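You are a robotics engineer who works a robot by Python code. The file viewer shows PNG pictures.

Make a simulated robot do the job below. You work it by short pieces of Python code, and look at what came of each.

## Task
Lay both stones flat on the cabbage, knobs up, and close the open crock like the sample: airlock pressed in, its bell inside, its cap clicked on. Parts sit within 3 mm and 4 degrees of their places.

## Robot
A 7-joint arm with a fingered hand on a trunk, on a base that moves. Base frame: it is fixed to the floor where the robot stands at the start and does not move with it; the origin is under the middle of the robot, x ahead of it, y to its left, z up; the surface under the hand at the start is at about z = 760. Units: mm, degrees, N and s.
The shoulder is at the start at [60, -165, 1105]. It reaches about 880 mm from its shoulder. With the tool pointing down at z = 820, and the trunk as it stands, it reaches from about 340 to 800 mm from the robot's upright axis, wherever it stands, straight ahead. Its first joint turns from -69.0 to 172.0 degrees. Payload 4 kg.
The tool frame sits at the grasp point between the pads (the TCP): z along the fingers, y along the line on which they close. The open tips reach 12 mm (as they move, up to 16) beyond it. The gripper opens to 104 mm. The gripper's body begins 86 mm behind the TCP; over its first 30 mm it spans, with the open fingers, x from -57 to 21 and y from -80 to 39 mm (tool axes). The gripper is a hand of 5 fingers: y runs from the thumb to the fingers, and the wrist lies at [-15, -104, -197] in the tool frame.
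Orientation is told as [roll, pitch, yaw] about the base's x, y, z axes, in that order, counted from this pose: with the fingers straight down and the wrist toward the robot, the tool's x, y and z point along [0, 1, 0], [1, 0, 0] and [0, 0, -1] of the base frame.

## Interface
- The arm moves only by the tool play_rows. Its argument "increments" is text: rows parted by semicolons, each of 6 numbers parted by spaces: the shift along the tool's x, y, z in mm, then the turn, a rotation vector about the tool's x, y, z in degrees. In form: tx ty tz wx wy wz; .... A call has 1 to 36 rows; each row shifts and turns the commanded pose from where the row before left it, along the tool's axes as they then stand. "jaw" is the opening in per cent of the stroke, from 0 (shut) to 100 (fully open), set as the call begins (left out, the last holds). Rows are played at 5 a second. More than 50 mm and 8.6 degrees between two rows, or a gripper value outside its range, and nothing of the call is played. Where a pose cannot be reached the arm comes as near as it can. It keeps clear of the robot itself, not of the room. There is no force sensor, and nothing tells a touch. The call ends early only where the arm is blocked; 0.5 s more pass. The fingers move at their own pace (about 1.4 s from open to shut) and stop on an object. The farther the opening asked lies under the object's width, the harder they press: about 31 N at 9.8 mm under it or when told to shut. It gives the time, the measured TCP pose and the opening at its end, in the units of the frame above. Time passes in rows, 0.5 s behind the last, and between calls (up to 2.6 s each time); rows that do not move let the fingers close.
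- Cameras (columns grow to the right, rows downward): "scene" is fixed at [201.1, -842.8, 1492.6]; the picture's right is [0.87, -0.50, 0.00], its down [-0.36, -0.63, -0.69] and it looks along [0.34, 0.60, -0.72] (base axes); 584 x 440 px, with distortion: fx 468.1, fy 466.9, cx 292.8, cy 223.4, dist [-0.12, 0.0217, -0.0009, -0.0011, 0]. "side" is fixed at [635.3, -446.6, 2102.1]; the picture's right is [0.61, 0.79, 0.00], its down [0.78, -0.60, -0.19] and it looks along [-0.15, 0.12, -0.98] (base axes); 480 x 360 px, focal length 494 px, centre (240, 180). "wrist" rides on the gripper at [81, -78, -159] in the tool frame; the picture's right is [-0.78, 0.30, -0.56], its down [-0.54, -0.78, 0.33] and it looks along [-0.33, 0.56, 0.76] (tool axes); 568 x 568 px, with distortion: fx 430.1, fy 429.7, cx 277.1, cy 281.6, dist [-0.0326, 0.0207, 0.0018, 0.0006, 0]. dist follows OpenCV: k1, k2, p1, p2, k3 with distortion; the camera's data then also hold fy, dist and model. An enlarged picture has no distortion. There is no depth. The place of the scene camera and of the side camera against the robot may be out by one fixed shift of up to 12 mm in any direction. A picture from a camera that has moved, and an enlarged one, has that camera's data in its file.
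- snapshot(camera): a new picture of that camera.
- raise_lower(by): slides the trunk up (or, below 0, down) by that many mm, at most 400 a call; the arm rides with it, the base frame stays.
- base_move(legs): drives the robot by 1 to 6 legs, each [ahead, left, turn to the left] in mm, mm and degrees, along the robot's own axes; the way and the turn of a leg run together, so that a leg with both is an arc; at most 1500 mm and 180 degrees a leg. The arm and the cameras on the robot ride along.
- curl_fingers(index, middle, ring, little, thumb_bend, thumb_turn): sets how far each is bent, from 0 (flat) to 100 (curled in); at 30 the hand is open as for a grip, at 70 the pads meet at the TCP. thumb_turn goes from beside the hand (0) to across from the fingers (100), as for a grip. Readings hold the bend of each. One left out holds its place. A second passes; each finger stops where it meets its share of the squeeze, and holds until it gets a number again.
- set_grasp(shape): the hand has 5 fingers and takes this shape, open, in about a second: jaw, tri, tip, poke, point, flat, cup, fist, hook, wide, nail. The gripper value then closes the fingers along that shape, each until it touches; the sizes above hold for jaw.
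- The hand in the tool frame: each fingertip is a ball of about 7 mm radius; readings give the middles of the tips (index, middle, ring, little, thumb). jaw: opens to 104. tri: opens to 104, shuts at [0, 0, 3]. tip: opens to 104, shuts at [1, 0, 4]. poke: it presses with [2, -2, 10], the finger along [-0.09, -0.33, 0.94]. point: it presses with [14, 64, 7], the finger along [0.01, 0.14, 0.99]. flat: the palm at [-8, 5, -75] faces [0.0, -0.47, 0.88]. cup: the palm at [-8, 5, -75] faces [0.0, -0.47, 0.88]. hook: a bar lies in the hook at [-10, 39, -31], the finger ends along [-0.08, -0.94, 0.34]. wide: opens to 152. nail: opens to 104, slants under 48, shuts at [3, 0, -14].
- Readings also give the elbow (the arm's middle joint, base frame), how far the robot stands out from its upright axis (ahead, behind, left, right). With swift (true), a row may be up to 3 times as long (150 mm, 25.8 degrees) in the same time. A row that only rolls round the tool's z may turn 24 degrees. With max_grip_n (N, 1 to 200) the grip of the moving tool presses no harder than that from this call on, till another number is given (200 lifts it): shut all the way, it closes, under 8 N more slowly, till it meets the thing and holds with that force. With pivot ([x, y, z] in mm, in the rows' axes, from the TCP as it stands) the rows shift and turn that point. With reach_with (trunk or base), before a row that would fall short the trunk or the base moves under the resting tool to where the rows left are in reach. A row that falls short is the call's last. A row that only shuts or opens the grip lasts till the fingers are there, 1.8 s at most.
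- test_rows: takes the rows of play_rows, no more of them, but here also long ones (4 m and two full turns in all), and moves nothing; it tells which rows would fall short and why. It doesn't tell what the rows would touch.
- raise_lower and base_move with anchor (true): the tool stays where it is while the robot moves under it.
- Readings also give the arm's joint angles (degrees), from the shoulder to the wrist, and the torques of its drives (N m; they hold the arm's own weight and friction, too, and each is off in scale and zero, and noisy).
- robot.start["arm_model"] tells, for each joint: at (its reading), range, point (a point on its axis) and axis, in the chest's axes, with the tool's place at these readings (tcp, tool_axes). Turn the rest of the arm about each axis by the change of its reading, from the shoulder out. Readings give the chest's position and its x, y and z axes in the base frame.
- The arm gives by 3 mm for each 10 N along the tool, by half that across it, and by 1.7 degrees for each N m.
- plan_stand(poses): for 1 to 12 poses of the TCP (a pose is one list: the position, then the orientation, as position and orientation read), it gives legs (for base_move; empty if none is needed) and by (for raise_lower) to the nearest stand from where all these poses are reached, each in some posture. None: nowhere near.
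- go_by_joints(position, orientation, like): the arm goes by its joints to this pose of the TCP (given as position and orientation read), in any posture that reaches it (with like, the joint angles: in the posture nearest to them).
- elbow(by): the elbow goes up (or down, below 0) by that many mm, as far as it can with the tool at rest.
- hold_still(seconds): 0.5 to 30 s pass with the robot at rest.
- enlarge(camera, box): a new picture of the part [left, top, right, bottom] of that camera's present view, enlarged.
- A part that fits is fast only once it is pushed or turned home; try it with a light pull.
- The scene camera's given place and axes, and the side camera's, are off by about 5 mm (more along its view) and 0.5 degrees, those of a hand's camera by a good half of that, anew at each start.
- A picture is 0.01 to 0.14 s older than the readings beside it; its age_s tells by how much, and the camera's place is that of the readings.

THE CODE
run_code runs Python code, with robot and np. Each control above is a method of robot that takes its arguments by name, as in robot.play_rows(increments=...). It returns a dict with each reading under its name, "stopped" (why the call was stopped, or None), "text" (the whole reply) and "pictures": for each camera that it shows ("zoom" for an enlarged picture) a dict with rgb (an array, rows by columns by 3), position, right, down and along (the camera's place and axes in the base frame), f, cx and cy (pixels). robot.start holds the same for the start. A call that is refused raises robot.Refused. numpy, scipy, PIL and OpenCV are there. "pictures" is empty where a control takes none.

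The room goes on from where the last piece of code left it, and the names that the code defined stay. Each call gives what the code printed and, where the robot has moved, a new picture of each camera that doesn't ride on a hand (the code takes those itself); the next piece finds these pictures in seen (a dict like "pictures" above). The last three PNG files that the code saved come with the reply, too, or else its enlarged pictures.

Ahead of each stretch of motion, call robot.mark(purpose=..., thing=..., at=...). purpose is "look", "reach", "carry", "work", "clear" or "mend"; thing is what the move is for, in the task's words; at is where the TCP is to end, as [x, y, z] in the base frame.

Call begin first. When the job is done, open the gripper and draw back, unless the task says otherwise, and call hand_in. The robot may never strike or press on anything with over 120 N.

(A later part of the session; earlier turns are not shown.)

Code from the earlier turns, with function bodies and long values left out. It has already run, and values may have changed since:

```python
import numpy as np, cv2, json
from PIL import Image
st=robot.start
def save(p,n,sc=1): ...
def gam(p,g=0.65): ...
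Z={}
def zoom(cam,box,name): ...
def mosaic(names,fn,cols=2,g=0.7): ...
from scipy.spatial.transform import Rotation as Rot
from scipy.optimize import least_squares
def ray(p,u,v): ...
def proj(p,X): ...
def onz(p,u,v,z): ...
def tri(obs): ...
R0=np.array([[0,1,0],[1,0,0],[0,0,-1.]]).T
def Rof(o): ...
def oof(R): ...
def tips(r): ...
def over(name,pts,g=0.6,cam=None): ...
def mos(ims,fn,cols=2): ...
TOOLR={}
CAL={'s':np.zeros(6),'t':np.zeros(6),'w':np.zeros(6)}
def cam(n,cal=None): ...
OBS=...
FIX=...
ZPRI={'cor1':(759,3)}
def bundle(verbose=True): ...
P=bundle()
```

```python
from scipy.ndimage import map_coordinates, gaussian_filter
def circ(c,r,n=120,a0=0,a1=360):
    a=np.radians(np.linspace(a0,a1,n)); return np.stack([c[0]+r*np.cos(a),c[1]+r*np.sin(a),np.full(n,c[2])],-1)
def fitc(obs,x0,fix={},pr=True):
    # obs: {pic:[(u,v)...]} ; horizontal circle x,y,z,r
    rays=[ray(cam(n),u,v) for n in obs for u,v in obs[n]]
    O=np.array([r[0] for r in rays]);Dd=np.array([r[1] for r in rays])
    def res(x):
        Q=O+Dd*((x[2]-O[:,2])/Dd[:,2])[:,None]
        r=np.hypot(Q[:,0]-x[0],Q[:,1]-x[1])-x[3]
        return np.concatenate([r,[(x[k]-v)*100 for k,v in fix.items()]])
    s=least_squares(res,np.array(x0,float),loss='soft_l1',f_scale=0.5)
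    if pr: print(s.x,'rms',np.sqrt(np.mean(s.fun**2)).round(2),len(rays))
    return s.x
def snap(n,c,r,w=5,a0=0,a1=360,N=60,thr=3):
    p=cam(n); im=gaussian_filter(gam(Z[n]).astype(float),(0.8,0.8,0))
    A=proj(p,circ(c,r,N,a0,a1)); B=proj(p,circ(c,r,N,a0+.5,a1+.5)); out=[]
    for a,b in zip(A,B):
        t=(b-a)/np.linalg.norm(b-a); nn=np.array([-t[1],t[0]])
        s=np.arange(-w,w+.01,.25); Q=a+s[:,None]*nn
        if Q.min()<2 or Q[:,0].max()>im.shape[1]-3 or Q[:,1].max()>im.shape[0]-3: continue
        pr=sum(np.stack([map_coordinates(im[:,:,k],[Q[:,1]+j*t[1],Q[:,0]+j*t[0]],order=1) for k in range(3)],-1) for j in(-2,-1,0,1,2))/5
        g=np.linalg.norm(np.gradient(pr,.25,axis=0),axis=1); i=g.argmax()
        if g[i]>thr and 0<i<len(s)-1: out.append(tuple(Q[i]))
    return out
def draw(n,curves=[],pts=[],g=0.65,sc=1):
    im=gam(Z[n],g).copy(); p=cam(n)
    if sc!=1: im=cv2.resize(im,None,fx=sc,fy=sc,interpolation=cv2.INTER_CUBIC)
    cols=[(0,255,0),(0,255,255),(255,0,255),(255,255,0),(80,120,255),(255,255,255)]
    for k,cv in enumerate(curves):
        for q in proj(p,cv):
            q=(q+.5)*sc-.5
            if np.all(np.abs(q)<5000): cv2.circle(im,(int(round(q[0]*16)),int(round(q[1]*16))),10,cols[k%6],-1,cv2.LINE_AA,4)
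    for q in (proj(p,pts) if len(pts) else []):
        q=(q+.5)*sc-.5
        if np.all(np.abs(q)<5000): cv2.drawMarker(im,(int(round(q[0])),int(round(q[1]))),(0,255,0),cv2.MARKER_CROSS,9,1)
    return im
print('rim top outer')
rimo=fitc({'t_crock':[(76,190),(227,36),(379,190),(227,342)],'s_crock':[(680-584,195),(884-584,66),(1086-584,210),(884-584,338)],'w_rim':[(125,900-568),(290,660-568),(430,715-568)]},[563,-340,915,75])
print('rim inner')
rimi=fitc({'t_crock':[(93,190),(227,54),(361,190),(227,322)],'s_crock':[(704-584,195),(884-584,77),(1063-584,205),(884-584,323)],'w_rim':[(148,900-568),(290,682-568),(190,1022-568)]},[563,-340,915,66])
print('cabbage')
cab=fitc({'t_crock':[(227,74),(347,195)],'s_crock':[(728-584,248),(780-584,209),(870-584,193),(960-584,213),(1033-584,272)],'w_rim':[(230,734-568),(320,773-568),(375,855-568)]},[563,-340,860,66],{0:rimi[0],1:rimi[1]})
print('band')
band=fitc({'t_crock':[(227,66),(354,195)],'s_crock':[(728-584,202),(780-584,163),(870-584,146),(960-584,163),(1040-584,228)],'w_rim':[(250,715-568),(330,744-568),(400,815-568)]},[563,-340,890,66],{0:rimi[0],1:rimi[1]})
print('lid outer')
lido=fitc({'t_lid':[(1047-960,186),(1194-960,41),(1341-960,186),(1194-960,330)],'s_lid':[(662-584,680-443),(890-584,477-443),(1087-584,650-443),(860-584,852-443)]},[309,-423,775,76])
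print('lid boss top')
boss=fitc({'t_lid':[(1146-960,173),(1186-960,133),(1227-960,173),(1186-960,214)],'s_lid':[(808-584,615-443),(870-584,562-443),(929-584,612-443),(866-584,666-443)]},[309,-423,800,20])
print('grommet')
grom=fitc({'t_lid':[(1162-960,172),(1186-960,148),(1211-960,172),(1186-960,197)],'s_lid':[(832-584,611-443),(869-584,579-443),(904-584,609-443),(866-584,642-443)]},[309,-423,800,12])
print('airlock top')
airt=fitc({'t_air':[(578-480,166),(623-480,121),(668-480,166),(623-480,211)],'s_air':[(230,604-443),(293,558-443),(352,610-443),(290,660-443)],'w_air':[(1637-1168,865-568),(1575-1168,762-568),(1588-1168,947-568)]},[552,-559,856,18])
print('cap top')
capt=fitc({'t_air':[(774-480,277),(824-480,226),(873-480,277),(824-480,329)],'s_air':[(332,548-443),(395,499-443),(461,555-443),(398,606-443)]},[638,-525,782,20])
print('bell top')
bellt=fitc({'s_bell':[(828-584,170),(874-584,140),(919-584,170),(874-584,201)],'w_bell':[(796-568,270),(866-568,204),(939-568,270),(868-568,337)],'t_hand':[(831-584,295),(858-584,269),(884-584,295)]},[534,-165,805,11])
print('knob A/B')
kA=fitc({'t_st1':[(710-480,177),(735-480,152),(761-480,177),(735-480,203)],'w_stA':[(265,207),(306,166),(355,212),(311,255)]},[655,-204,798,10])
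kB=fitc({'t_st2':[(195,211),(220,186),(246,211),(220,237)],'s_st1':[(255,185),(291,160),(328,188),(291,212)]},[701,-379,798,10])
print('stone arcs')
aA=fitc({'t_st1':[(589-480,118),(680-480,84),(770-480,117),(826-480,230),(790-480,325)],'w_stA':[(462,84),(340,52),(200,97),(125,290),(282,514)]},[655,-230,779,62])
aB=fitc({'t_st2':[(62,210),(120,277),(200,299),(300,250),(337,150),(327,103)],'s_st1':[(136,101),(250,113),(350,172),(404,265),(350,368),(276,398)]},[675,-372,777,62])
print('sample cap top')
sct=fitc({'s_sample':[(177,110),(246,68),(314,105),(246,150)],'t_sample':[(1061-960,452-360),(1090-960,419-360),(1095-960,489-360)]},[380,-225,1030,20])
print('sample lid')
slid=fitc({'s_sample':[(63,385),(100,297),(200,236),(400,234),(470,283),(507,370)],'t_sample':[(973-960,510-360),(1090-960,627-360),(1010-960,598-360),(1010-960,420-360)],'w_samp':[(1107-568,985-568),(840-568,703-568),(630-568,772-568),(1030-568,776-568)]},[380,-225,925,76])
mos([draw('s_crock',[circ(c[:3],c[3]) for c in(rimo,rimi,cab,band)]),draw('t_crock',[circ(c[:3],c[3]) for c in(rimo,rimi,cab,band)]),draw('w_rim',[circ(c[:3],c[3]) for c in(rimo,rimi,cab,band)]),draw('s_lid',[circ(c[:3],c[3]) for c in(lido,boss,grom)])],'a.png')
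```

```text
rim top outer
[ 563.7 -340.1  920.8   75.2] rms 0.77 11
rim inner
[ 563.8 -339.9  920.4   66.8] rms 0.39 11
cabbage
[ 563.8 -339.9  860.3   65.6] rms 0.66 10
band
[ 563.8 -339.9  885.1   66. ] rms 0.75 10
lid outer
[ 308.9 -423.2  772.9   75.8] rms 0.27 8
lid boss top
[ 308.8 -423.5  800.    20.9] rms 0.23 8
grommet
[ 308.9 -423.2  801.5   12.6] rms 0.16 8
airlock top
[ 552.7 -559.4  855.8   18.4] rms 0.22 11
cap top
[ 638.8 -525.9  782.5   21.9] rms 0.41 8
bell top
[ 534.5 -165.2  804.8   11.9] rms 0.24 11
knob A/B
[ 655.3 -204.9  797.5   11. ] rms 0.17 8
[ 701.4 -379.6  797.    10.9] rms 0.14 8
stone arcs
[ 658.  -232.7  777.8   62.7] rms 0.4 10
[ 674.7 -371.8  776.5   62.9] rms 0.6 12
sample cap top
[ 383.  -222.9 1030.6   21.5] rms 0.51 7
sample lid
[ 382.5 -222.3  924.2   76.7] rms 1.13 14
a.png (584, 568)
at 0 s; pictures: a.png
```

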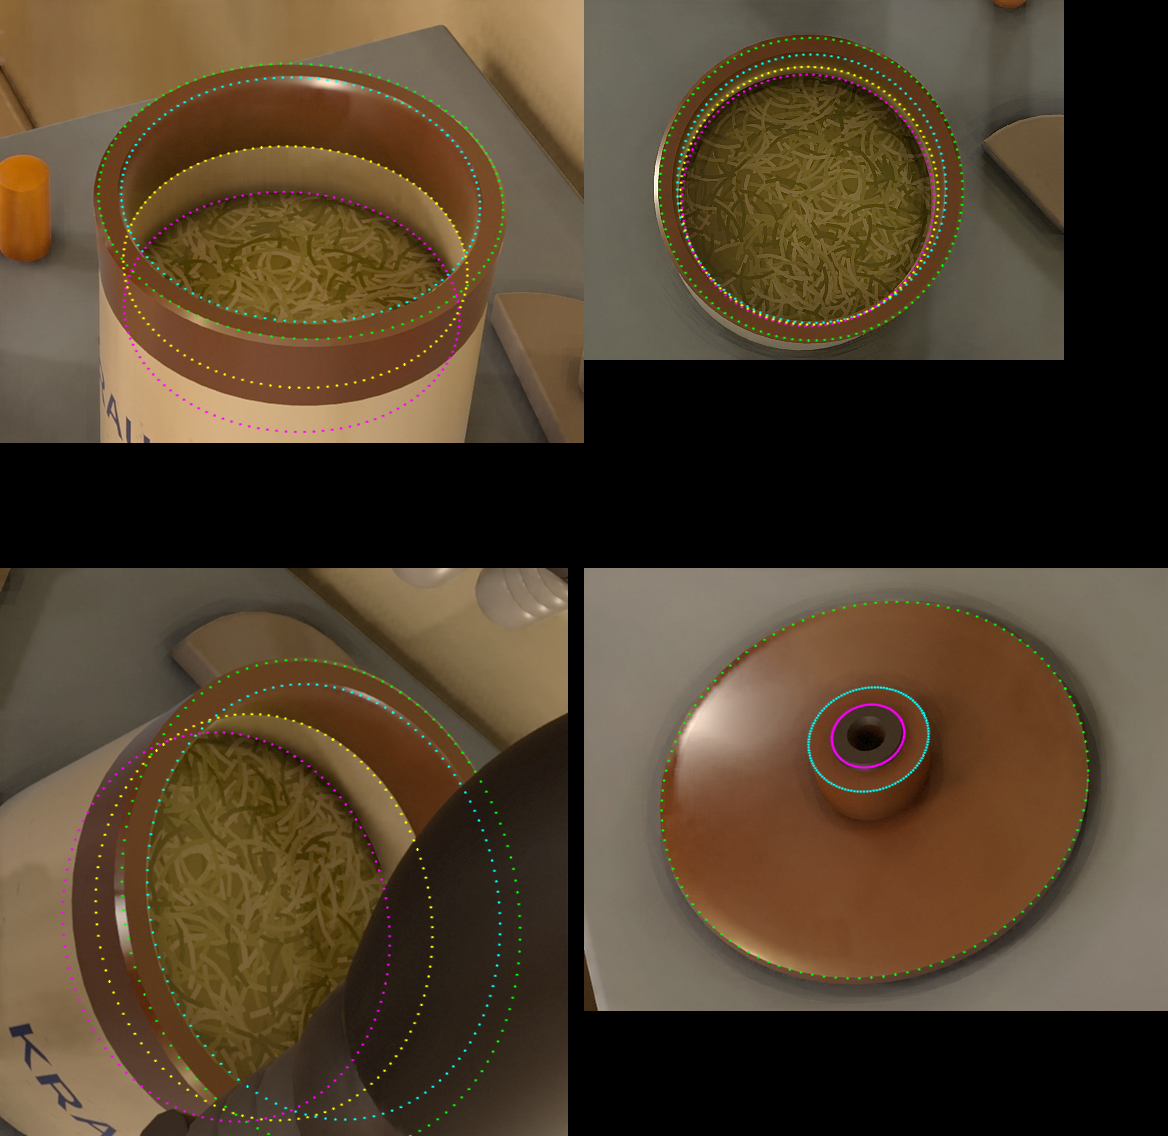

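```python
Z['s_full']=st['pictures']['scene'];Z['t_full']=st['pictures']['side']
print('table', onz(cam('s_cor2'),774-584,226,760), onz(cam('t_cor2'),751-584,764-568,760), onz(cam('t_table'),778-584,351,760),P['cor1'])
print('shelf corner',tri([(cam('s_table'),413,320),(cam('t_table'),693-584,254)]))
print('shelf edge',[onz(cam('t_table'),u-584,v,900) for u,v in[(693,254),(750,355)]])
zoom('scene',[160,125,240,200],'s_samp2')
zoom('scene',[345,280,425,355],'s_air2')
sx,sy=382.7,-222.6
ax,ay=airt[:2]
mos([draw('s_samp2',[circ([sx,sy,1030.6],21.7),circ([sx,sy,1008],21.7,60,150,330),circ([sx,sy,951.5],21),circ([sx,sy,965],18.4),circ([sx,sy,985],12,40,150,330)],sc=1.5),
     draw('s_air2',[circ([ax,ay,855.8],18.4),circ([ax,ay,797],18.4),circ([ax,ay,855.8],5,30),circ([capt[0],capt[1],760],21.9,60,150,330)],sc=1.5)],'a.png')
def rows_to(p0,R0_,wps,vmax=45,wmax=8):
    # straight segments
    rows=[];p=np.array(p0,float);R=R0_
    for q,Rq in wps:
        q=np.array(q,float); rv=Rot.from_matrix(R.T@Rq).as_rotvec()
        n=max(1,int(np.ceil(max(np.linalg.norm(q-p)/vmax,np.degrees(np.linalg.norm(rv))/wmax))))
        d=(q-p)/n
        for i in range(n):
            rows.append(np.concatenate([R.T@d,np.degrees(rv/n)])); R=R@Rot.from_rotvec(rv/n).as_matrix()
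        p=q
    return rows
def txt(rows): return '; '.join(' '.join('%.3f'%v for v in r) for r in rows)
p0=np.array(st['position']);Rs=Rof(st['orientation'])
for nm,q,o in [('A',[655,-205,788],[0,0,5]),('B74',[701,-380,788],[0,0,74]),('B-16',[701,-380,788],[0,0,-16]),('B-60',[701,-380,788],[0,0,-60]),('lid0',[309,-423,791],[0,0,0]),('lid-45',[309,-423,791],[0,0,-45]),('air',[553,-559,840],[0,0,-20]),('bell-60',[534,-165,798],[0,0,-60]),('bell-90',[534,-165,798],[0,0,-90]),('cap',[639,-526,773],[0,0,-20])]:
    r=robot.test_rows(increments=txt(rows_to(p0,Rs,[([q[0],q[1],1100],Rof(o)),(q,Rof(o))],100,20)))
    print(nm,r['text'])
print({k:v for k,v in r.items() if k!='text'})
```

```text
table [246.6 -51.8 760. ] [ 180.  -574.4  760. ] [ 731.6 -640.7  760. ] [ 799.9 -124.   758.6]
shelf corner (array([ 486.5, -645.8,  876.4]), [1.5, 1.5])
shelf edge [array([ 488.4, -640.8,  900. ]), array([ 696., -664.,  900.])]
a.png (876, 664)
A would fall short: row 6 (row 6: joint 1, 2 at its end (1 is at the shoulder); short by 13.0 mm and 0.0 degrees; another posture of the arm reaches the last pose; with reach_with the robot looks for a place from which the rows are in reach)
fingertips at the last pose, as now bent (base frame): [[712.0, -193.0, 786.0], [714.0, -210.0, 785.0], [716.0, -227.0, 789.0], [715.0, -242.0, 808.0], [596.0, -210.0, 787.0]]
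B74 would fall short: row 4, 5, 6, 7, 8 (row 4: joint 1, 2 at its end (1 is at the shoulder); short by 50.0 mm and 13.0 degrees; no clear posture reaches the last pose from here; it does with the base 71.0 mm ahead and -71.0 to the left and the trunk moved by -150.0; with reach_with the robot looks for a place from which the rows are in reach)
fingertips at the last pose, as now bent (base frame): [[711.0, -322.0, 787.0], [727.0, -326.0, 786.0], [744.0, -330.0, 790.0], [757.0, -336.0, 809.0], [684.0, -436.0, 788.0]]
B-16 would fall short: row 7 (row 7: joint 1, 2 at its end (1 is at the shoulder); short by 30.0 mm and 0.0 degrees; another posture of the arm reaches the last pose; with reach_with the robot looks for a place from which the rows are in reach)
fingertips at the last pose, as now bent (base frame): [[758.0, -390.0, 787.0], [754.0, -406.0, 786.0], [749.0, -422.0, 790.0], [743.0, -436.0, 809.0], [644.0, -363.0, 787.0]]
B-60 would fall short: row 7, 8 (row 7: joint 1, 2 at its end (1 is at the shoulder); short by 33.0 mm and 0.0 degrees; another posture of the arm reaches the last pose; with reach_with the robot looks for a place from which the rows are in reach)
fingertips at the last pose, as now bent (base frame): [[735.0, -427.0, 787.0], [721.0, -436.0, 786.0], [706.0, -444.0, 790.0], [692.0, -450.0, 809.0], [671.0, -328.0, 787.0]]
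lid0 every row is in reach
fingertips at the last pose, as now bent (base frame): [[366.0, -416.0, 789.0], [367.0, -433.0, 788.0], [367.0, -450.0, 792.0], [365.0, -465.0, 811.0], [249.0, -422.0, 790.0]]
lid-45 every row is in reach
fingertips at the last pose, as now bent (base frame): [[354.0, -459.0, 789.0], [342.0, -472.0, 788.0], [330.0, -484.0, 792.0], [318.0, -493.0, 811.0], [267.0, -381.0, 790.0]]
air every row is in reach
fingertips at the last pose, as now bent (base frame): [[609.0, -572.0, 839.0], [604.0, -589.0, 838.0], [598.0, -605.0, 842.0], [591.0, -618.0, 861.0], [497.0, -538.0, 839.0]]
bell-60 would fall short: row 8 (row 8: joint 1, 2 at its end (1 is at the shoulder); short by 72.0 mm and 0.0 degrees; another posture of the arm reaches the last pose; with reach_with the robot looks for a place from which the rows are in reach)
fingertips at the last pose, as now bent (base frame): [[568.0, -212.0, 796.0], [553.0, -221.0, 795.0], [539.0, -229.0, 799.0], [525.0, -235.0, 818.0], [504.0, -113.0, 797.0]]
bell-90 would fall short: row 5, 6, 7, 8, 9 (row 5: joint 2, 6 at its end (1 is at the shoulder); short by 13.0 mm and 14.0 degrees; another posture of the arm reaches the last pose; with reach_with the robot looks for a place from which the rows are in reach)
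fingertips at the last pose, as now bent (base frame): [[539.0, -222.0, 796.0], [522.0, -223.0, 795.0], [505.0, -223.0, 799.0], [490.0, -221.0, 818.0], [533.0, -105.0, 797.0]]
cap would fall short: row 8 (row 8: joint 1, 5 at its end (1 is at the shoulder); short by 25.0 mm and 0.0 degrees; another posture of the arm reaches the last pose; with reach_with the robot looks for a place from which the rows are in reach)
fingertips at the last pose, as now bent (base frame): [[695.0, -539.0, 771.0], [690.0, -556.0, 770.0], [684.0, -572.0, 775.0], [677.0, -585.0, 794.0], [583.0, -505.0, 772.0]]
{'stopped': None, 'would fall short': 'row 8 (row 8: joint 1, 5 at its end (1 is at the shoulder); short by 25.0 mm and 0.0 degrees; another posture of the arm reaches the last pose; with reach_with the robot looks for a place from which the rows are in reach)', 'fingertips at the last pose, as now bent (base frame)': [[695.0, -539.0, 771.0], [690.0, -556.0, 770.0], [684.0, -572.0, 775.0], [677.0, -585.0, 794.0], [583.0, -505.0, 772.0]], 'pictures': {}}
at 0 s; pictures: scene, side, a.png
```

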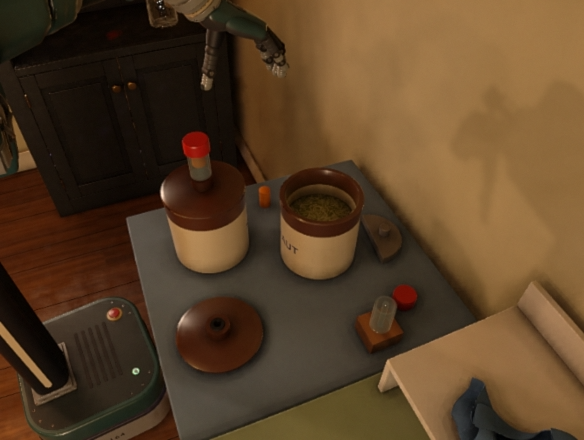

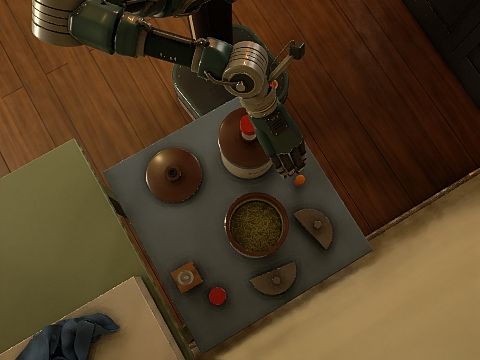

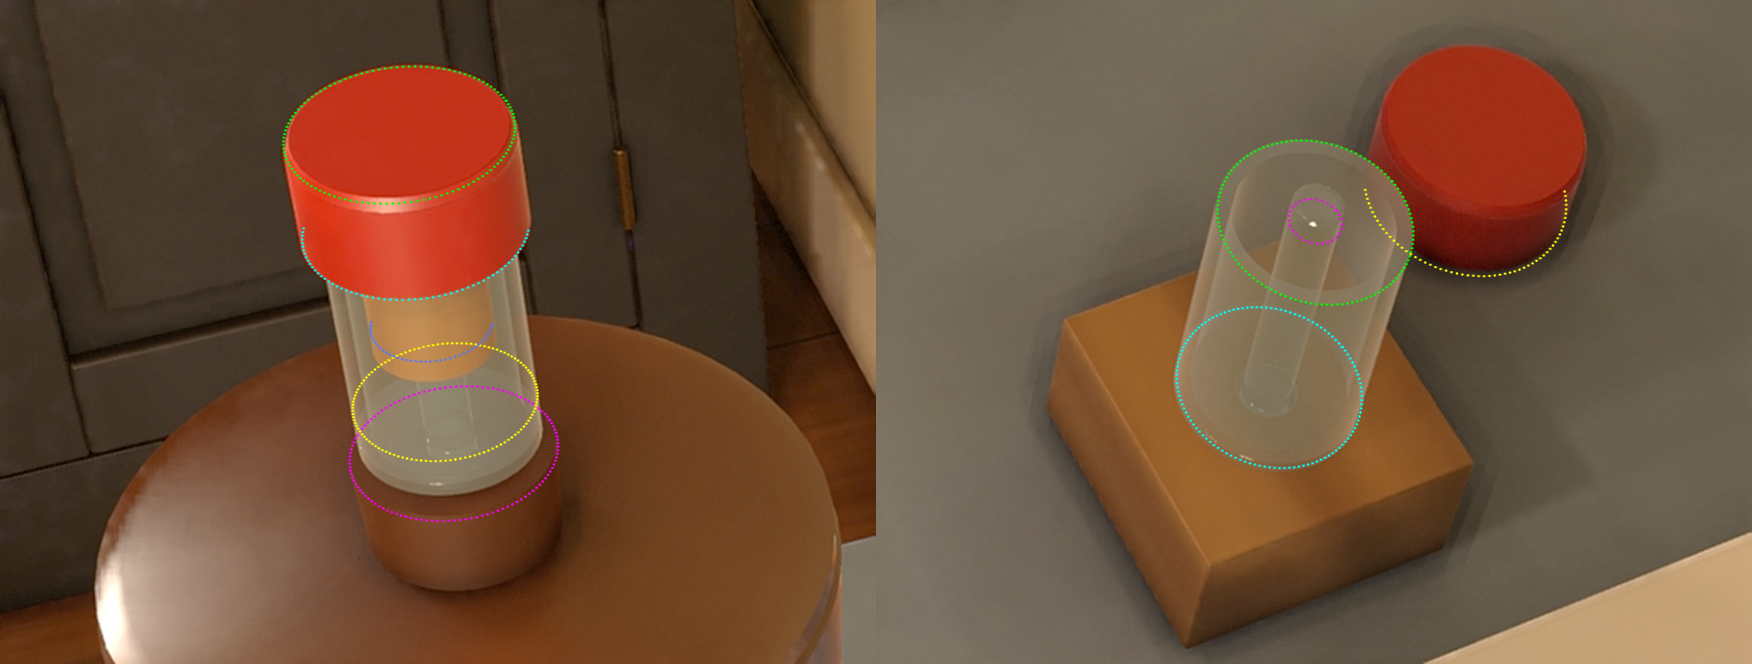

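```python
am=st['arm_model']; Q0=np.array(am['at']); RNG=np.array(am['range']); PT=np.array(am['point']); AX=np.array(am['axis']); AX/=np.linalg.norm(AX,axis=1)[:,None]
TC=np.array(am['tcp']); TA=np.array(am['tool_axes']).T
u,s_,vt=np.linalg.svd(TA); TA=u@vt
def fk(q,chest=np.array([1.5,-3.2,1105.5])):
    R=np.eye(3); t=np.zeros(3); pts=[];axs=[]
    for i in range(7):
        pts.append(R@PT[i]+t); axs.append(R@AX[i])
        Ri=Rot.from_rotvec(AX[i]*np.radians(q[i]-Q0[i])).as_matrix()
        t=t+R@(PT[i]-Ri@PT[i]); R=R@Ri
    return R@TC+t+chest, R@TA, np.array(pts)+chest, np.array(axs)
def ik(p,R,q0,chest,it=60,marg=2):
    q=np.array(q0,float)
    for _ in range(it):
        pp,RR,pts,axs=fk(q,chest)
        e=np.concatenate([(p-pp)/300,Rot.from_matrix(R@RR.T).as_rotvec()])
        if np.linalg.norm(e)<1e-3: return q,True
        J=np.concatenate([np.cross(axs,pp-pts).T/300,axs.T])
        free=np.ones(7,bool)
        for k in range(3):
            Jf=J*free; dq=np.degrees(Jf.T@np.linalg.solve(Jf@Jf.T+1e-4*np.eye(6),e))
            bad=((q<=RNG[:,0]+marg+1e-6)&(dq<0))|((q>=RNG[:,1]-marg-1e-6)&(dq>0))
            if not bad.any(): break
            free&=~bad
        m=np.abs(dq).max()
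        if m>15: dq*=15/m
        q=np.clip(q+dq,RNG[:,0]+marg,RNG[:,1]-marg)
    return q,False
print(fk(Q0)[0],fk(Q0)[2])
print(fk(np.zeros(7))[2],fk(np.zeros(7))[3].round(2))
def follow(wps,q0,chest,n=8):
    q=np.array(q0,float); p,R=fk(q,chest)[:2]; ok=True
    for pq,Rq in wps:
        rv=Rot.from_matrix(R.T@Rq).as_rotvec()
        for i in range(1,n+1):
            q,o=ik(p+(np.array(pq)-p)*i/n,R@Rot.from_rotvec(rv*i/n).as_matrix(),q,chest); ok&=o
        p=np.array(pq,float);R=Rq
    return q,ok
for dz in (0,-100,-200):
  ch=np.array([1.5,-3.2,1105.5+dz])
  for nm,q,o in [('A',[655,-205,788],[0,0,5]),('B74',[701,-380,788],[0,0,74]),('B30',[701,-380,788],[0,0,30]),('B-16',[701,-380,788],[0,0,-16]),('B-60',[701,-380,788],[0,0,-60]),('lid0',[309,-423,791],[0,0,0]),('air',[553,-559,840],[0,0,-20]),('bell-60',[534,-165,798],[0,0,-60]),('bell45',[534,-165,798],[0,0,45]),('cap',[639,-526,773],[0,0,-20])]:
    qq,ok=follow([([q[0],q[1],1100],Rof(o)),(q,Rof(o))],Q0,ch)
    f=fk(qq,ch); print(dz,nm,ok,qq.round(0),'elbow',f[2][3].round(0),'wrist',f[2][5].round(0))
```

```text
[ 474.4 -210.7 1121.5] [[  59.9  -94.9 1105.8]
 [  59.9 -164.9 1106. ]
 [  68.4 -239.4 1175.1]
 [ 106.8 -407.3 1340.6]
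 [ 197.6 -355.9 1343.1]
 [ 369.6 -224.8 1318.6]
 [ 402.8 -225.  1274.8]]
[[  59.9  -94.9 1105.8]
 [  59.9 -164.9 1106. ]
 [  60.  -165.2 1004. ]
 [  80.3 -165.8  766. ]
 [  60.5 -166.1  663.6]
 [  60.8 -166.7  445.9]
 [  60.9 -167.   391. ]] [[ 0. -1.  0.]
 [-1.  0. -0.]
 [ 0. -0. -1.]
 [-0. -1.  0.]
 [ 0. -0. -1.]
 [ 0. -1.  0.]
 [ 0. -0. -1.]]
0 A False [-64. 145.  27.  91.  63. -19.  76.] elbow [ 322. -352. 1215.] wrist [ 533. -241. 1000.]
0 B74 False [-64. 133.  27.  66. 162. -47. -93.] elbow [ 284. -405. 1197.] wrist [ 571. -421. 1055.]
0 B30 False [-64. 136.  21.  70. 162. -22. -53.] elbow [ 292. -396. 1200.] wrist [ 561. -407. 1026.]
0 B-16 False [-64. 145.  13.  74.  95. -13.  60.] elbow [ 321. -356. 1213.] wrist [ 565. -365. 1004.]
0 B-60 False [-64. 145.  21.  77.  82. -44. 107.] elbow [ 322. -354. 1214.] wrist [ 574. -316. 1019.]
0 lid0 True [  70.  117. -102.  127.   61.  -25.   26.] elbow [ -70. -477. 1150.] wrist [ 205. -438.  988.]
0 air True [-47. 112.  14.  76. 100. -26.  24.] elbow [ 171. -478. 1183.] wrist [ 450. -537. 1037.]
0 bell-60 False [-64. 145.  41. 113.  69. -72. 139.] elbow [ 323. -349. 1219.] wrist [ 448. -127. 1024.]
0 bell45 True [-63. 134.  30. 105. 105. -12.  -4.] elbow [ 282. -404. 1203.] wrist [ 471. -249.  995.]
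0 cap False [-64. 136.   2.  67. 147.  -7.   6.] elbow [ 289. -399. 1197.] wrist [ 513. -494.  987.]
-100 A True [-63. 138.  44.  90.  82. -36.  50.] elbow [ 300. -381. 1113.] wrist [ 552. -229.  985.]
-100 B74 False [-64. 145.  28.  50. 162. -63. -87.] elbow [ 323. -352. 1116.] wrist [ 632. -389. 1041.]
-100 B30 False [-64. 137.  28.  57. 162. -39. -53.] elbow [ 296. -390. 1103.] wrist [ 595. -431.  995.]
-100 B-16 False [-64. 138.  34.  67. 101. -34.  40.] elbow [ 300. -385. 1106.] wrist [ 596. -366.  985.]
-100 B-60 False [-64. 145.  33.  67.  87. -58.  93.] elbow [ 323. -351. 1117.] wrist [ 614. -303.  991.]
-100 lid0 True [ 80. 124. -88. 131.  84. -44.  10.] elbow [-112. -457. 1039.] wrist [ 205. -438.  988.]
-100 air True [-31. 111.  13.  77. 101. -40.  19.] elbow [ 142. -479. 1107.] wrist [ 450. -537. 1037.]
-100 bell-60 False [-64. 145.  55. 110.  76. -89. 132.] elbow [ 323. -346. 1123.] wrist [466. -88. 997.]
-100 bell45 True [-51. 128.  35. 108. 113. -26.  -8.] elbow [ 240. -424. 1134.] wrist [ 471. -249.  995.]
-100 cap True [-60. 126.  25.  62. 115. -29.  18.] elbow [ 247. -436. 1093.] wrist [ 536. -504.  970.]
-200 A False [-64. 133.  65.  88.  85. -54.  39.] elbow [ 283. -402. 1006.] wrist [ 552. -229.  985.]
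-200 B74 False [-64. 145.  36.  36. 162. -79. -87.] elbow [ 323. -350. 1018.] wrist [ 635. -423. 1018.]
-200 B30 False [-64. 139.  38.  43. 156. -56. -49.] elbow [ 306. -377. 1009.] wrist [ 618. -445.  985.]
-200 B-16 False [-64. 132.  57.  65.  91. -54.  34.] elbow [ 279. -407. 1002.] wrist [ 596. -366.  985.]
-200 B-60 False [-64. 144.  50.  58.  84. -73.  81.] elbow [ 322. -351. 1020.] wrist [ 636. -297.  985.]
-200 lid0 True [-53.  60.  86. 129.  87. -86.   9.] elbow [ -62. -469.  813.] wrist [ 205. -438.  988.]
-200 air False [-64. 145.   7.   4. 162. -82. -16.] elbow [ 320. -358. 1012.] wrist [ 557. -541. 1126.]
-200 bell-60 False [ -63.  142.   71.  107.   79. -103.  122.] elbow [ 311. -359. 1030.] wrist [469. -82. 995.]
-200 bell45 True [-41. 127.  41. 106. 122. -40. -11.] elbow [ 212. -428. 1060.] wrist [ 471. -249.  995.]
-200 cap False [-64. 117.  58.  61.  93. -53.  19.] elbow [ 218. -459.  973.] wrist [ 536. -504.  970.]
at 0 s; pictures: none, as the robot has not moved
```

```python
rng=np.random.default_rng(0)
def margin(q): return np.min(np.minimum(q-RNG[:,0],RNG[:,1]-q))
def sols(p,R,ch,N=40):
    out=[]
    for _ in range(N):
        q,ok=ik(np.array(p,float),R,rng.uniform(RNG[:,0],RNG[:,1]),ch,it=50)
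        if ok: out.append(q)
    return out
import time
t0=time.time()
for dz in (100,0,-100):
  ch=np.array([1.5,-3.2,1105.5+dz])
  for nm,q,o in [('A',[655,-205,788],[0,0,5]),('B74',[701,-380,788],[0,0,74]),('B45',[701,-380,788],[0,0,45]),('B-60',[701,-380,788],[0,0,-60])]:
    S=sols(q,Rof(o),ch,30); S.sort(key=lambda x:-margin(x))
    print(dz,nm,len(S))
    for s in S[:4]: print('    ',s.round(0),fk(s,ch)[2][3].round(0))
print(time.time()-t0)
```

```text
100 A 12
     [ 50.  41. -64.  76.  42. -49.  35.] [ 272. -375. 1042.]
     [ 36.  32. -36.  76.  32. -58.  19.] [ 249. -333.  978.]
     [ 29.   3.   7.  76.   8. -69. -13.] [ 241. -188.  919.]
     [  44.   38.  -52.   76. -141.   53. -151.] [ 262. -362. 1016.]
100 B74 0
100 B45 0
100 B-60 17
     [ 56.  28. -51.  42.  19. -69.  76.] [ 321. -314. 1046.]
     [ 52.  24. -34.  42.   7. -70.  70.] [ 318. -295. 1025.]
     [ 51.  22. -28.  42.   2. -70.  67.] [ 317. -287. 1019.]
     [ 53.  26. -39.  42.  10. -70.  71.] [ 318. -301. 1030.]
0 A 14
     [ 53.  43. -54.  86.  45. -64.  31.] [ 274. -386.  960.]
     [ 80.  48. -96.  86.  58. -47.  47.] [ 296. -406. 1063.]
     [  95.   45. -119.   86. -117.   37. -125.] [ 312. -394. 1120.]
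     [  46.   38.  -41.   86. -140.   69. -155.] [ 268. -366.  927.]
0 B74 0
0 B45 0
0 B-60 11
     [ 50.  14.   1.  55. -20. -82.  49.] [ 328. -247.  912.]
     [ 56.  30. -35.  55.  12. -84.  67.] [ 318. -325.  952.]
     [ 51.  19. -10.  55. -10. -84.  54.] [ 323. -273.  919.]
     [  70.   39.  -73.   55. -141.   77.  -99.] [ 324. -362. 1019.]
-100 A 19
     [ 76.  50. -74.  90.  60. -65.  37.] [ 290. -411.  957.]
     [ 75.  49. -71.  90.  59. -66.  36.] [ 290. -410.  951.]
     [ 73.  49. -69.  90.  58. -67.  36.] [ 290. -409.  944.]
     [  98.   50. -106.   90. -110.   51. -135.] [ 293. -411. 1036.]
-100 B74 0
-100 B45 14
     [ 85.  40. -80.  27. 115. -72. -64.] [ 331. -370.  988.]
     [ 74.  32. -17.  27.  59. -85. -65.] [ 345. -340.  943.]
     [ 76.  35. -34.  27.  75. -81. -63.] [ 339. -353.  952.]
     [ 85.  14.  80.  27. -41. -89. -86.] [ 383. -269.  983.]
-100 B-60 15
     [  89.   42.  -92.   60. -126.   81.  -98.] [ 326. -378. 1001.]
     [ 71.  38. -55.  60.  30. -91.  71.] [ 327. -361.  928.]
     [ 104.   38. -124.   60.   74.  -69.   88.] [ 331. -363. 1062.]
     [ 66.  34. -42.  60.  20. -93.  66.] [ 329. -346.  904.]
9.121199607849121
at 0 s; pictures: none, as the robot has not moved
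```

```python
c=cam('t_cor1')
print('floor line',[onz(c,u,v-568,0) for u,v in[(240,669),(408,569)]])
for zz in(60,90,120): print('skirt top',zz,[onz(c,u,v-568,zz) for u,v in[(257,694),(478,569)]])
def test(wps,dz=0,r0=None):
    r0=r0 or st
    rows=rows_to(r0['position'],Rof(r0['orientation']),[(np.array(p,float)-[0,0,dz],Rof(o)) for p,o in wps],150,30)
    r=robot.test_rows(increments=txt(rows)); return len(rows),(r.get('would fall short') or 'ok')
for dz in(-80,-130,-180):
  for nm,q,o in [('A',[655,-205,788],[0,0,5]),('B45',[701,-380,788],[0,0,45]),('B30',[701,-380,788],[0,0,30]),('B-16',[701,-380,788],[0,0,-16]),('B-90',[701,-380,788],[0,0,-90]),('lid0',[309,-423,791],[0,0,0]),('air',[553,-559,840],[0,0,-20]),('bell-45',[534,-165,798],[0,0,-45]),('cap',[639,-526,773],[0,0,-20])]:
    n,t=test([([q[0],q[1],1000],o),(q,o)],dz); print(dz,nm,n,t[:170])
```

```text
floor line [array([831. ,  66.9,   0. ]), array([850.6, 206.9,   0. ])]
skirt top 60 [array([845.5,  50.4,  60. ]), array([874.1, 226.2,  60. ])]
skirt top 90 [array([842.4,  43.1,  90. ]), array([870.6, 216.3,  90. ])]
skirt top 120 [array([839.3,  35.8, 120. ]), array([867. , 206.5, 120. ])]
-80 A 4 ok
-80 B45 4 row 2, 3, 4 (row 2: joint 1, 2 at its end (1 is at the shoulder); short by 9.0 mm and 1.0 degrees; another posture of the arm reaches the last pose; with reach_with the r
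-80 B30 4 row 4 (row 4: joint 1, 5 at its end (1 is at the shoulder); short by 56.0 mm and 0.0 degrees; another posture of the arm reaches the last pose; with reach_with the robot 
-80 B-16 4 ok
-80 B-90 5 row 3, 4, 5 (row 3: joint 1, 2 at its end (1 is at the shoulder); short by 34.0 mm and 11.0 degrees; another posture of the arm reaches the last pose; with reach_with the
-80 lid0 4 ok
-80 air 5 ok
-80 bell-45 4 ok
-80 cap 5 ok
-130 A 4 ok
-130 B45 4 row 2, 3, 4 (row 2: joint 2 at its end (1 is at the shoulder); short by 21.0 mm and 3.0 degrees; another posture of the arm reaches the last pose; with reach_with the rob
-130 B30 4 row 4 (row 4: joint 1, 5 at its end (1 is at the shoulder); short by 6.0 mm and 0.0 degrees; another posture of the arm reaches the last pose; with reach_with the robot l
-130 B-16 4 ok
-130 B-90 5 row 3, 4, 5 (row 3: joint 1, 2 at its end (1 is at the shoulder); short by 43.0 mm and 15.0 degrees; another posture of the arm reaches the last pose; with reach_with the
-130 lid0 4 ok
-130 air 5 ok
-130 bell-45 4 ok
-130 cap 5 ok
-180 A 4 ok
-180 B45 4 row 2, 3, 4 (row 2: joint 2 at its end (1 is at the shoulder); short by 36.0 mm and 6.0 degrees; another posture of the arm reaches the last pose; with reach_with the rob
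-180 B30 4 row 2, 3 (row 2: joint 2 at its end (1 is at the shoulder); short by 18.0 mm and 2.0 degrees; another posture of the arm reaches the last pose; with reach_with the robot 
-180 B-16 4 ok
-180 B-90 5 row 3, 4, 5 (row 3: joint 2 at its end (1 is at the shoulder); short by 59.0 mm and 19.0 degrees; another posture of the arm reaches the last pose; with reach_with the ro
-180 lid0 4 ok
-180 air 5 ok
-180 bell-45 4 ok
-180 cap 5 ok
at 0 s; pictures: scene, side
```

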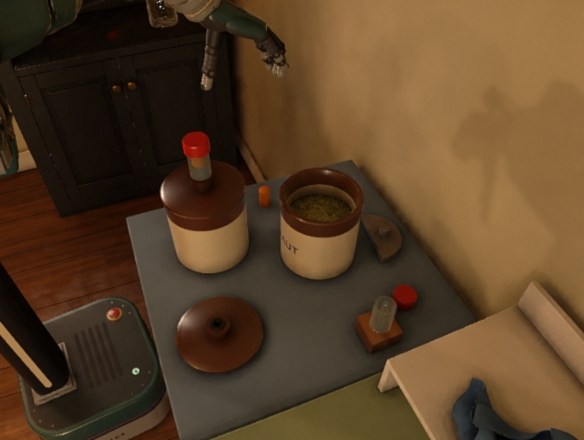

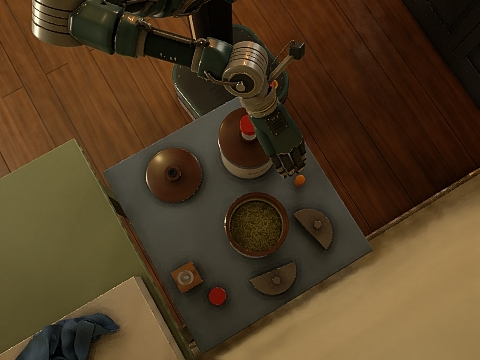

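```python
from scipy.interpolate import PchipInterpolator
LOG=[]
CMD={'p':np.array(st['position'],float),'R':Rof([0,0,0])}
last=st
def show(r):
    global last
    last=r; LOG.append({k:v for k,v in r.items() if k!='pictures'})
    print('t',r['t'],'stopped',r['stopped'],'pos',r['position'],'ori',r['orientation'],'w',r['gripper_width'])
    print('  cmd',CMD['p'],oof(CMD['R']),'bend',r['bend'],'\n  tips',r['fingertips'],'\n  q',r['joint angles'],'elbow',r['elbow'],'chest',r['chest position'],'\n  tq',r['joint torques'])
    return r
def plan(wps,v=36,w=7.5,ease=True,nmin=1,start=None):
    p0,R0_=start or (CMD['p'],CMD['R'])
    Ps=[p0]+[np.array(p,float) for p,o in wps]
    Rs=[R0_]+[(o if np.shape(o)==(3,3) else Rof(o)) for p,o in wps]
    rv=[Rot.from_matrix(R@R0_.T).as_rotvec() for R in Rs]
    d=[max(np.linalg.norm(Ps[i+1]-Ps[i])/v,np.degrees(np.linalg.norm(rv[i+1]-rv[i]))/w,1e-6) for i in range(len(wps))]
    s=np.concatenate([[0],np.cumsum(d)])
    Y=np.hstack([np.array(Ps),np.array(rv)])
    f=PchipInterpolator(s,Y) if len(wps)>1 else (lambda t: Y[0]+np.outer(np.asarray(t)/s[-1],Y[1]-Y[0]))
    ss=np.linspace(0,s[-1],400); YY=f(ss)
    dd=np.maximum(np.linalg.norm(np.diff(YY[:,:3],axis=0),axis=1)/v,np.degrees(np.linalg.norm(np.diff(YY[:,3:],axis=0),axis=1))/w)+1e-9
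    L=np.concatenate([[0],np.cumsum(dd)])
    if ease and L[-1]>2:
        n=int(np.ceil(L[-1]+1.4)); wt=np.ones(n); wt[0]=.5; wt[-1]=.35; wt[-2]=.75
    else:
        n=max(nmin,int(np.ceil(L[-1]))); wt=np.ones(n)
    t=np.cumsum(wt)/wt.sum()*L[-1]
    YY=f(np.interp(t,L,ss))
    return [(y[:3],Rot.from_rotvec(y[3:]).as_matrix()@R0_) for y in YY]
def torows(poses,start=None):
    p,R=start or (CMD['p'],CMD['R']); rows=[]
    for q,Rq in poses:
        rows.append(np.concatenate([R.T@(q-p),Rot.from_matrix(R.T@Rq).as_rotvec(degrees=True)])); p,R=q,Rq
    return rows
def play(poses,hold=0,**kw):
    rows=torows(poses)+[np.zeros(6)]*hold
    if poses:
        t=robot.test_rows(increments=txt(rows))
        if t.get('would fall short'): print('NOT PLAYED',t['would fall short']); raise RuntimeError('short')
    r=robot.play_rows(increments=txt(rows),**kw)
    if poses: CMD['p'],CMD['R']=np.array(poses[-1][0]),poses[-1][1]
    show(r)
    if r['stopped']: print(r['text']); raise RuntimeError('stopped')
    return r
def go(wps,v=36,w=7.5,hold=0,ease=True,**kw): return play(plan(wps,v,w,ease),hold,**kw)
POSE={}
def zw(box,name,cam_=None):
    c={'s':'scene','t':'side','w':'wrist'}[name[0]]
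    Z[name]=robot.enlarge(camera=c,box=[int(round(b)) for b in box])['pictures']['zoom'] if box is not None else robot.snapshot(camera=c)['pictures'][c]
    TOOLR[name]=Rof(last['orientation']); POSE[name]={k:v for k,v in last.items() if k!='pictures'}
    return name
def zat(name,X,half):
    # enlarge round a 3D point, half = half width in px of the plain picture
    tmp=name[0]+'_tmp'; zw(None,tmp); u,v=proj(cam(tmp),X)[0]
    H,W=Z[tmp]['rgb'].shape[:2]; hv=half*H/W
    u=np.clip(u,half,W-half); v=np.clip(v,hv,H-hv)
    return zw([u-half,v-hv,u+half,v+hv],name)
robot.mark(purpose='reach',thing='first stone',at=[655,-205,796])
show(robot.set_grasp(shape='tri'))
go([([655,-205,1040],[0,0,-12])],jaw=42)
r=robot.raise_lower(by=-110); CMD['p']=CMD['p']+[0,0,-110]; show(r)
zw(None,'w_1')
zat('s_h1',np.array(last['position'])+[-30,0,80],95)
zat('t_h1',np.array(last['position'])+[-30,0,80],75)
mos([draw('s_h1',pts=tips(last)),draw('t_h1',pts=tips(last)),draw('w_1',pts=np.vstack([tips(last),[kA[:3]]]))],'a.png',3)
```

```text
t 0.9 stopped None pos [476.3, -214.0, 1118.3] ori [0.1, 0.1, 0.0] w 102.0
  cmd [ 476.3 -214.1 1118.3] [0. 0. 0.] bend [31.0, 30.0, 92.0, 92.0, 30.0, 97.0] 
  tips [[8.4, 57.7, 3.0], [-8.7, 59.6, 4.8], [-25.3, -8.3, -49.3], [-36.2, -10.2, -56.7], [0.2, -59.1, 1.9]] 
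  q [-7.2, 132.9, 26.7, 116.7, 108.5, -55.7, 46.9] elbow [107.8, -408.9, 1339.2] chest [1.5, -3.2, 1105.5] 
  tq [8.7, 8.0, 4.89, -4.95, -0.47, 0.58, -0.15]
t 3.4 stopped None pos [655.3, -202.0, 1041.0] ori [0.0, 0.0, -11.8] w 42.6
  cmd [ 655. -205. 1040.] [  0.   0. -12.] bend [53.0, 54.0, 95.0, 96.0, 54.0, 100.0] 
  tips [[9.1, 28.5, 4.3], [-9.3, 29.2, 4.1], [-25.1, -6.9, -54.8], [-36.1, -8.5, -62.3], [-1.2, -29.3, 3.2]] 
  q [-47.9, 142.5, 48.2, 87.3, 91.6, -57.3, 58.4] elbow [276.9, -363.4, 1281.4] chest [2.9, -3.0, 1104.9] 
  tq [17.26, 4.29, 5.74, -3.91, -0.63, 0.36, -0.12]
t 5.3 stopped None pos [655.3, -203.6, 932.8] ori [0.0, -0.1, -11.8] w 42.6
  cmd [ 655. -205.  930.] [  0.   0. -12.] bend [53.0, 54.0, 95.0, 96.0, 54.0, 100.0] 
  tips [[9.1, 28.5, 4.3], [-9.3, 29.2, 4.1], [-25.1, -6.9, -54.8], [-36.1, -8.5, -62.3], [-1.2, -29.3, 3.2]] 
  q [-48.3, 142.3, 49.0, 87.1, 91.3, -57.8, 58.3] elbow [275.7, -360.7, 1170.2] chest [2.9, -1.7, 996.4] 
  tq [16.37, 3.6, 5.6, -3.88, -0.63, 0.54, -0.1]
a.png (584, 568)
at 5 s; pictures: scene, side, a.png
```

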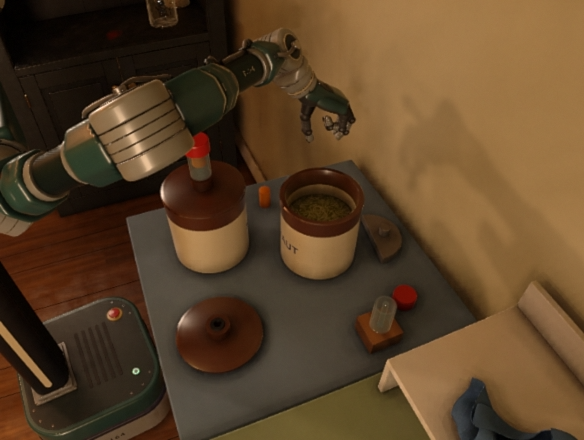

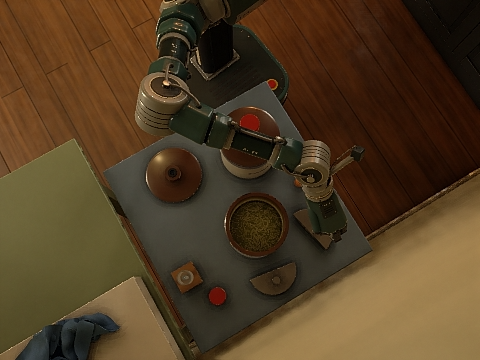

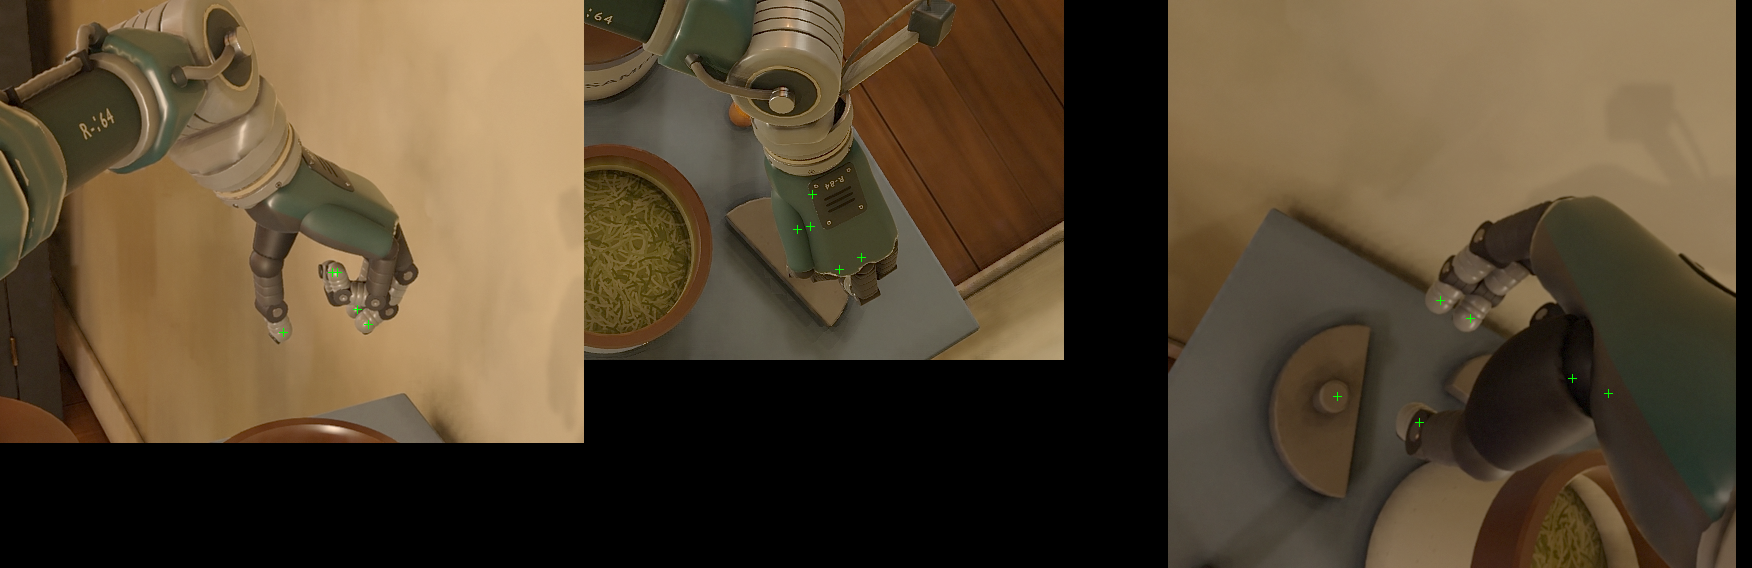

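```python
zat('s_h2',np.array(last['position'])+[0,0,45],48)
zat('t_h2',np.array(last['position'])+[-20,20,100],55)
zw([250,190,430,370],'w_f2')
zw([90,310,270,505],'w_A2')
mos([draw('s_h2',pts=tips(last),sc=1.6),draw('t_h2',pts=tips(last),sc=1.8)],'a.png',2)
mos([draw('w_f2',pts=tips(last),sc=1.5),draw('w_A2',[circ(kA[:3],11),circ(aA[:3],62.7,90,5,185)],sc=1.5)],'b.png',2)
print(last['chest axes'],st['chest axes'],last['robot x, y, heading'])
print(fk(np.array(last['joint angles']),np.array(last['chest position']))[0])
```

```text
a.png (934, 709)
b.png (852, 852)
[[1.0, 0.0, -0.0027], [0.0, 1.0, 0.0026], [0.0027, -0.0026, 1.0]] [[1.0, 0.0, -0.0015], [0.0, 1.0, 0.003], [0.0015, -0.003, 1.0]] [0.2, 0.4, 0.0]
[ 654.2 -198.7  937.1]
at 5 s; pictures: a.png, b.png
```

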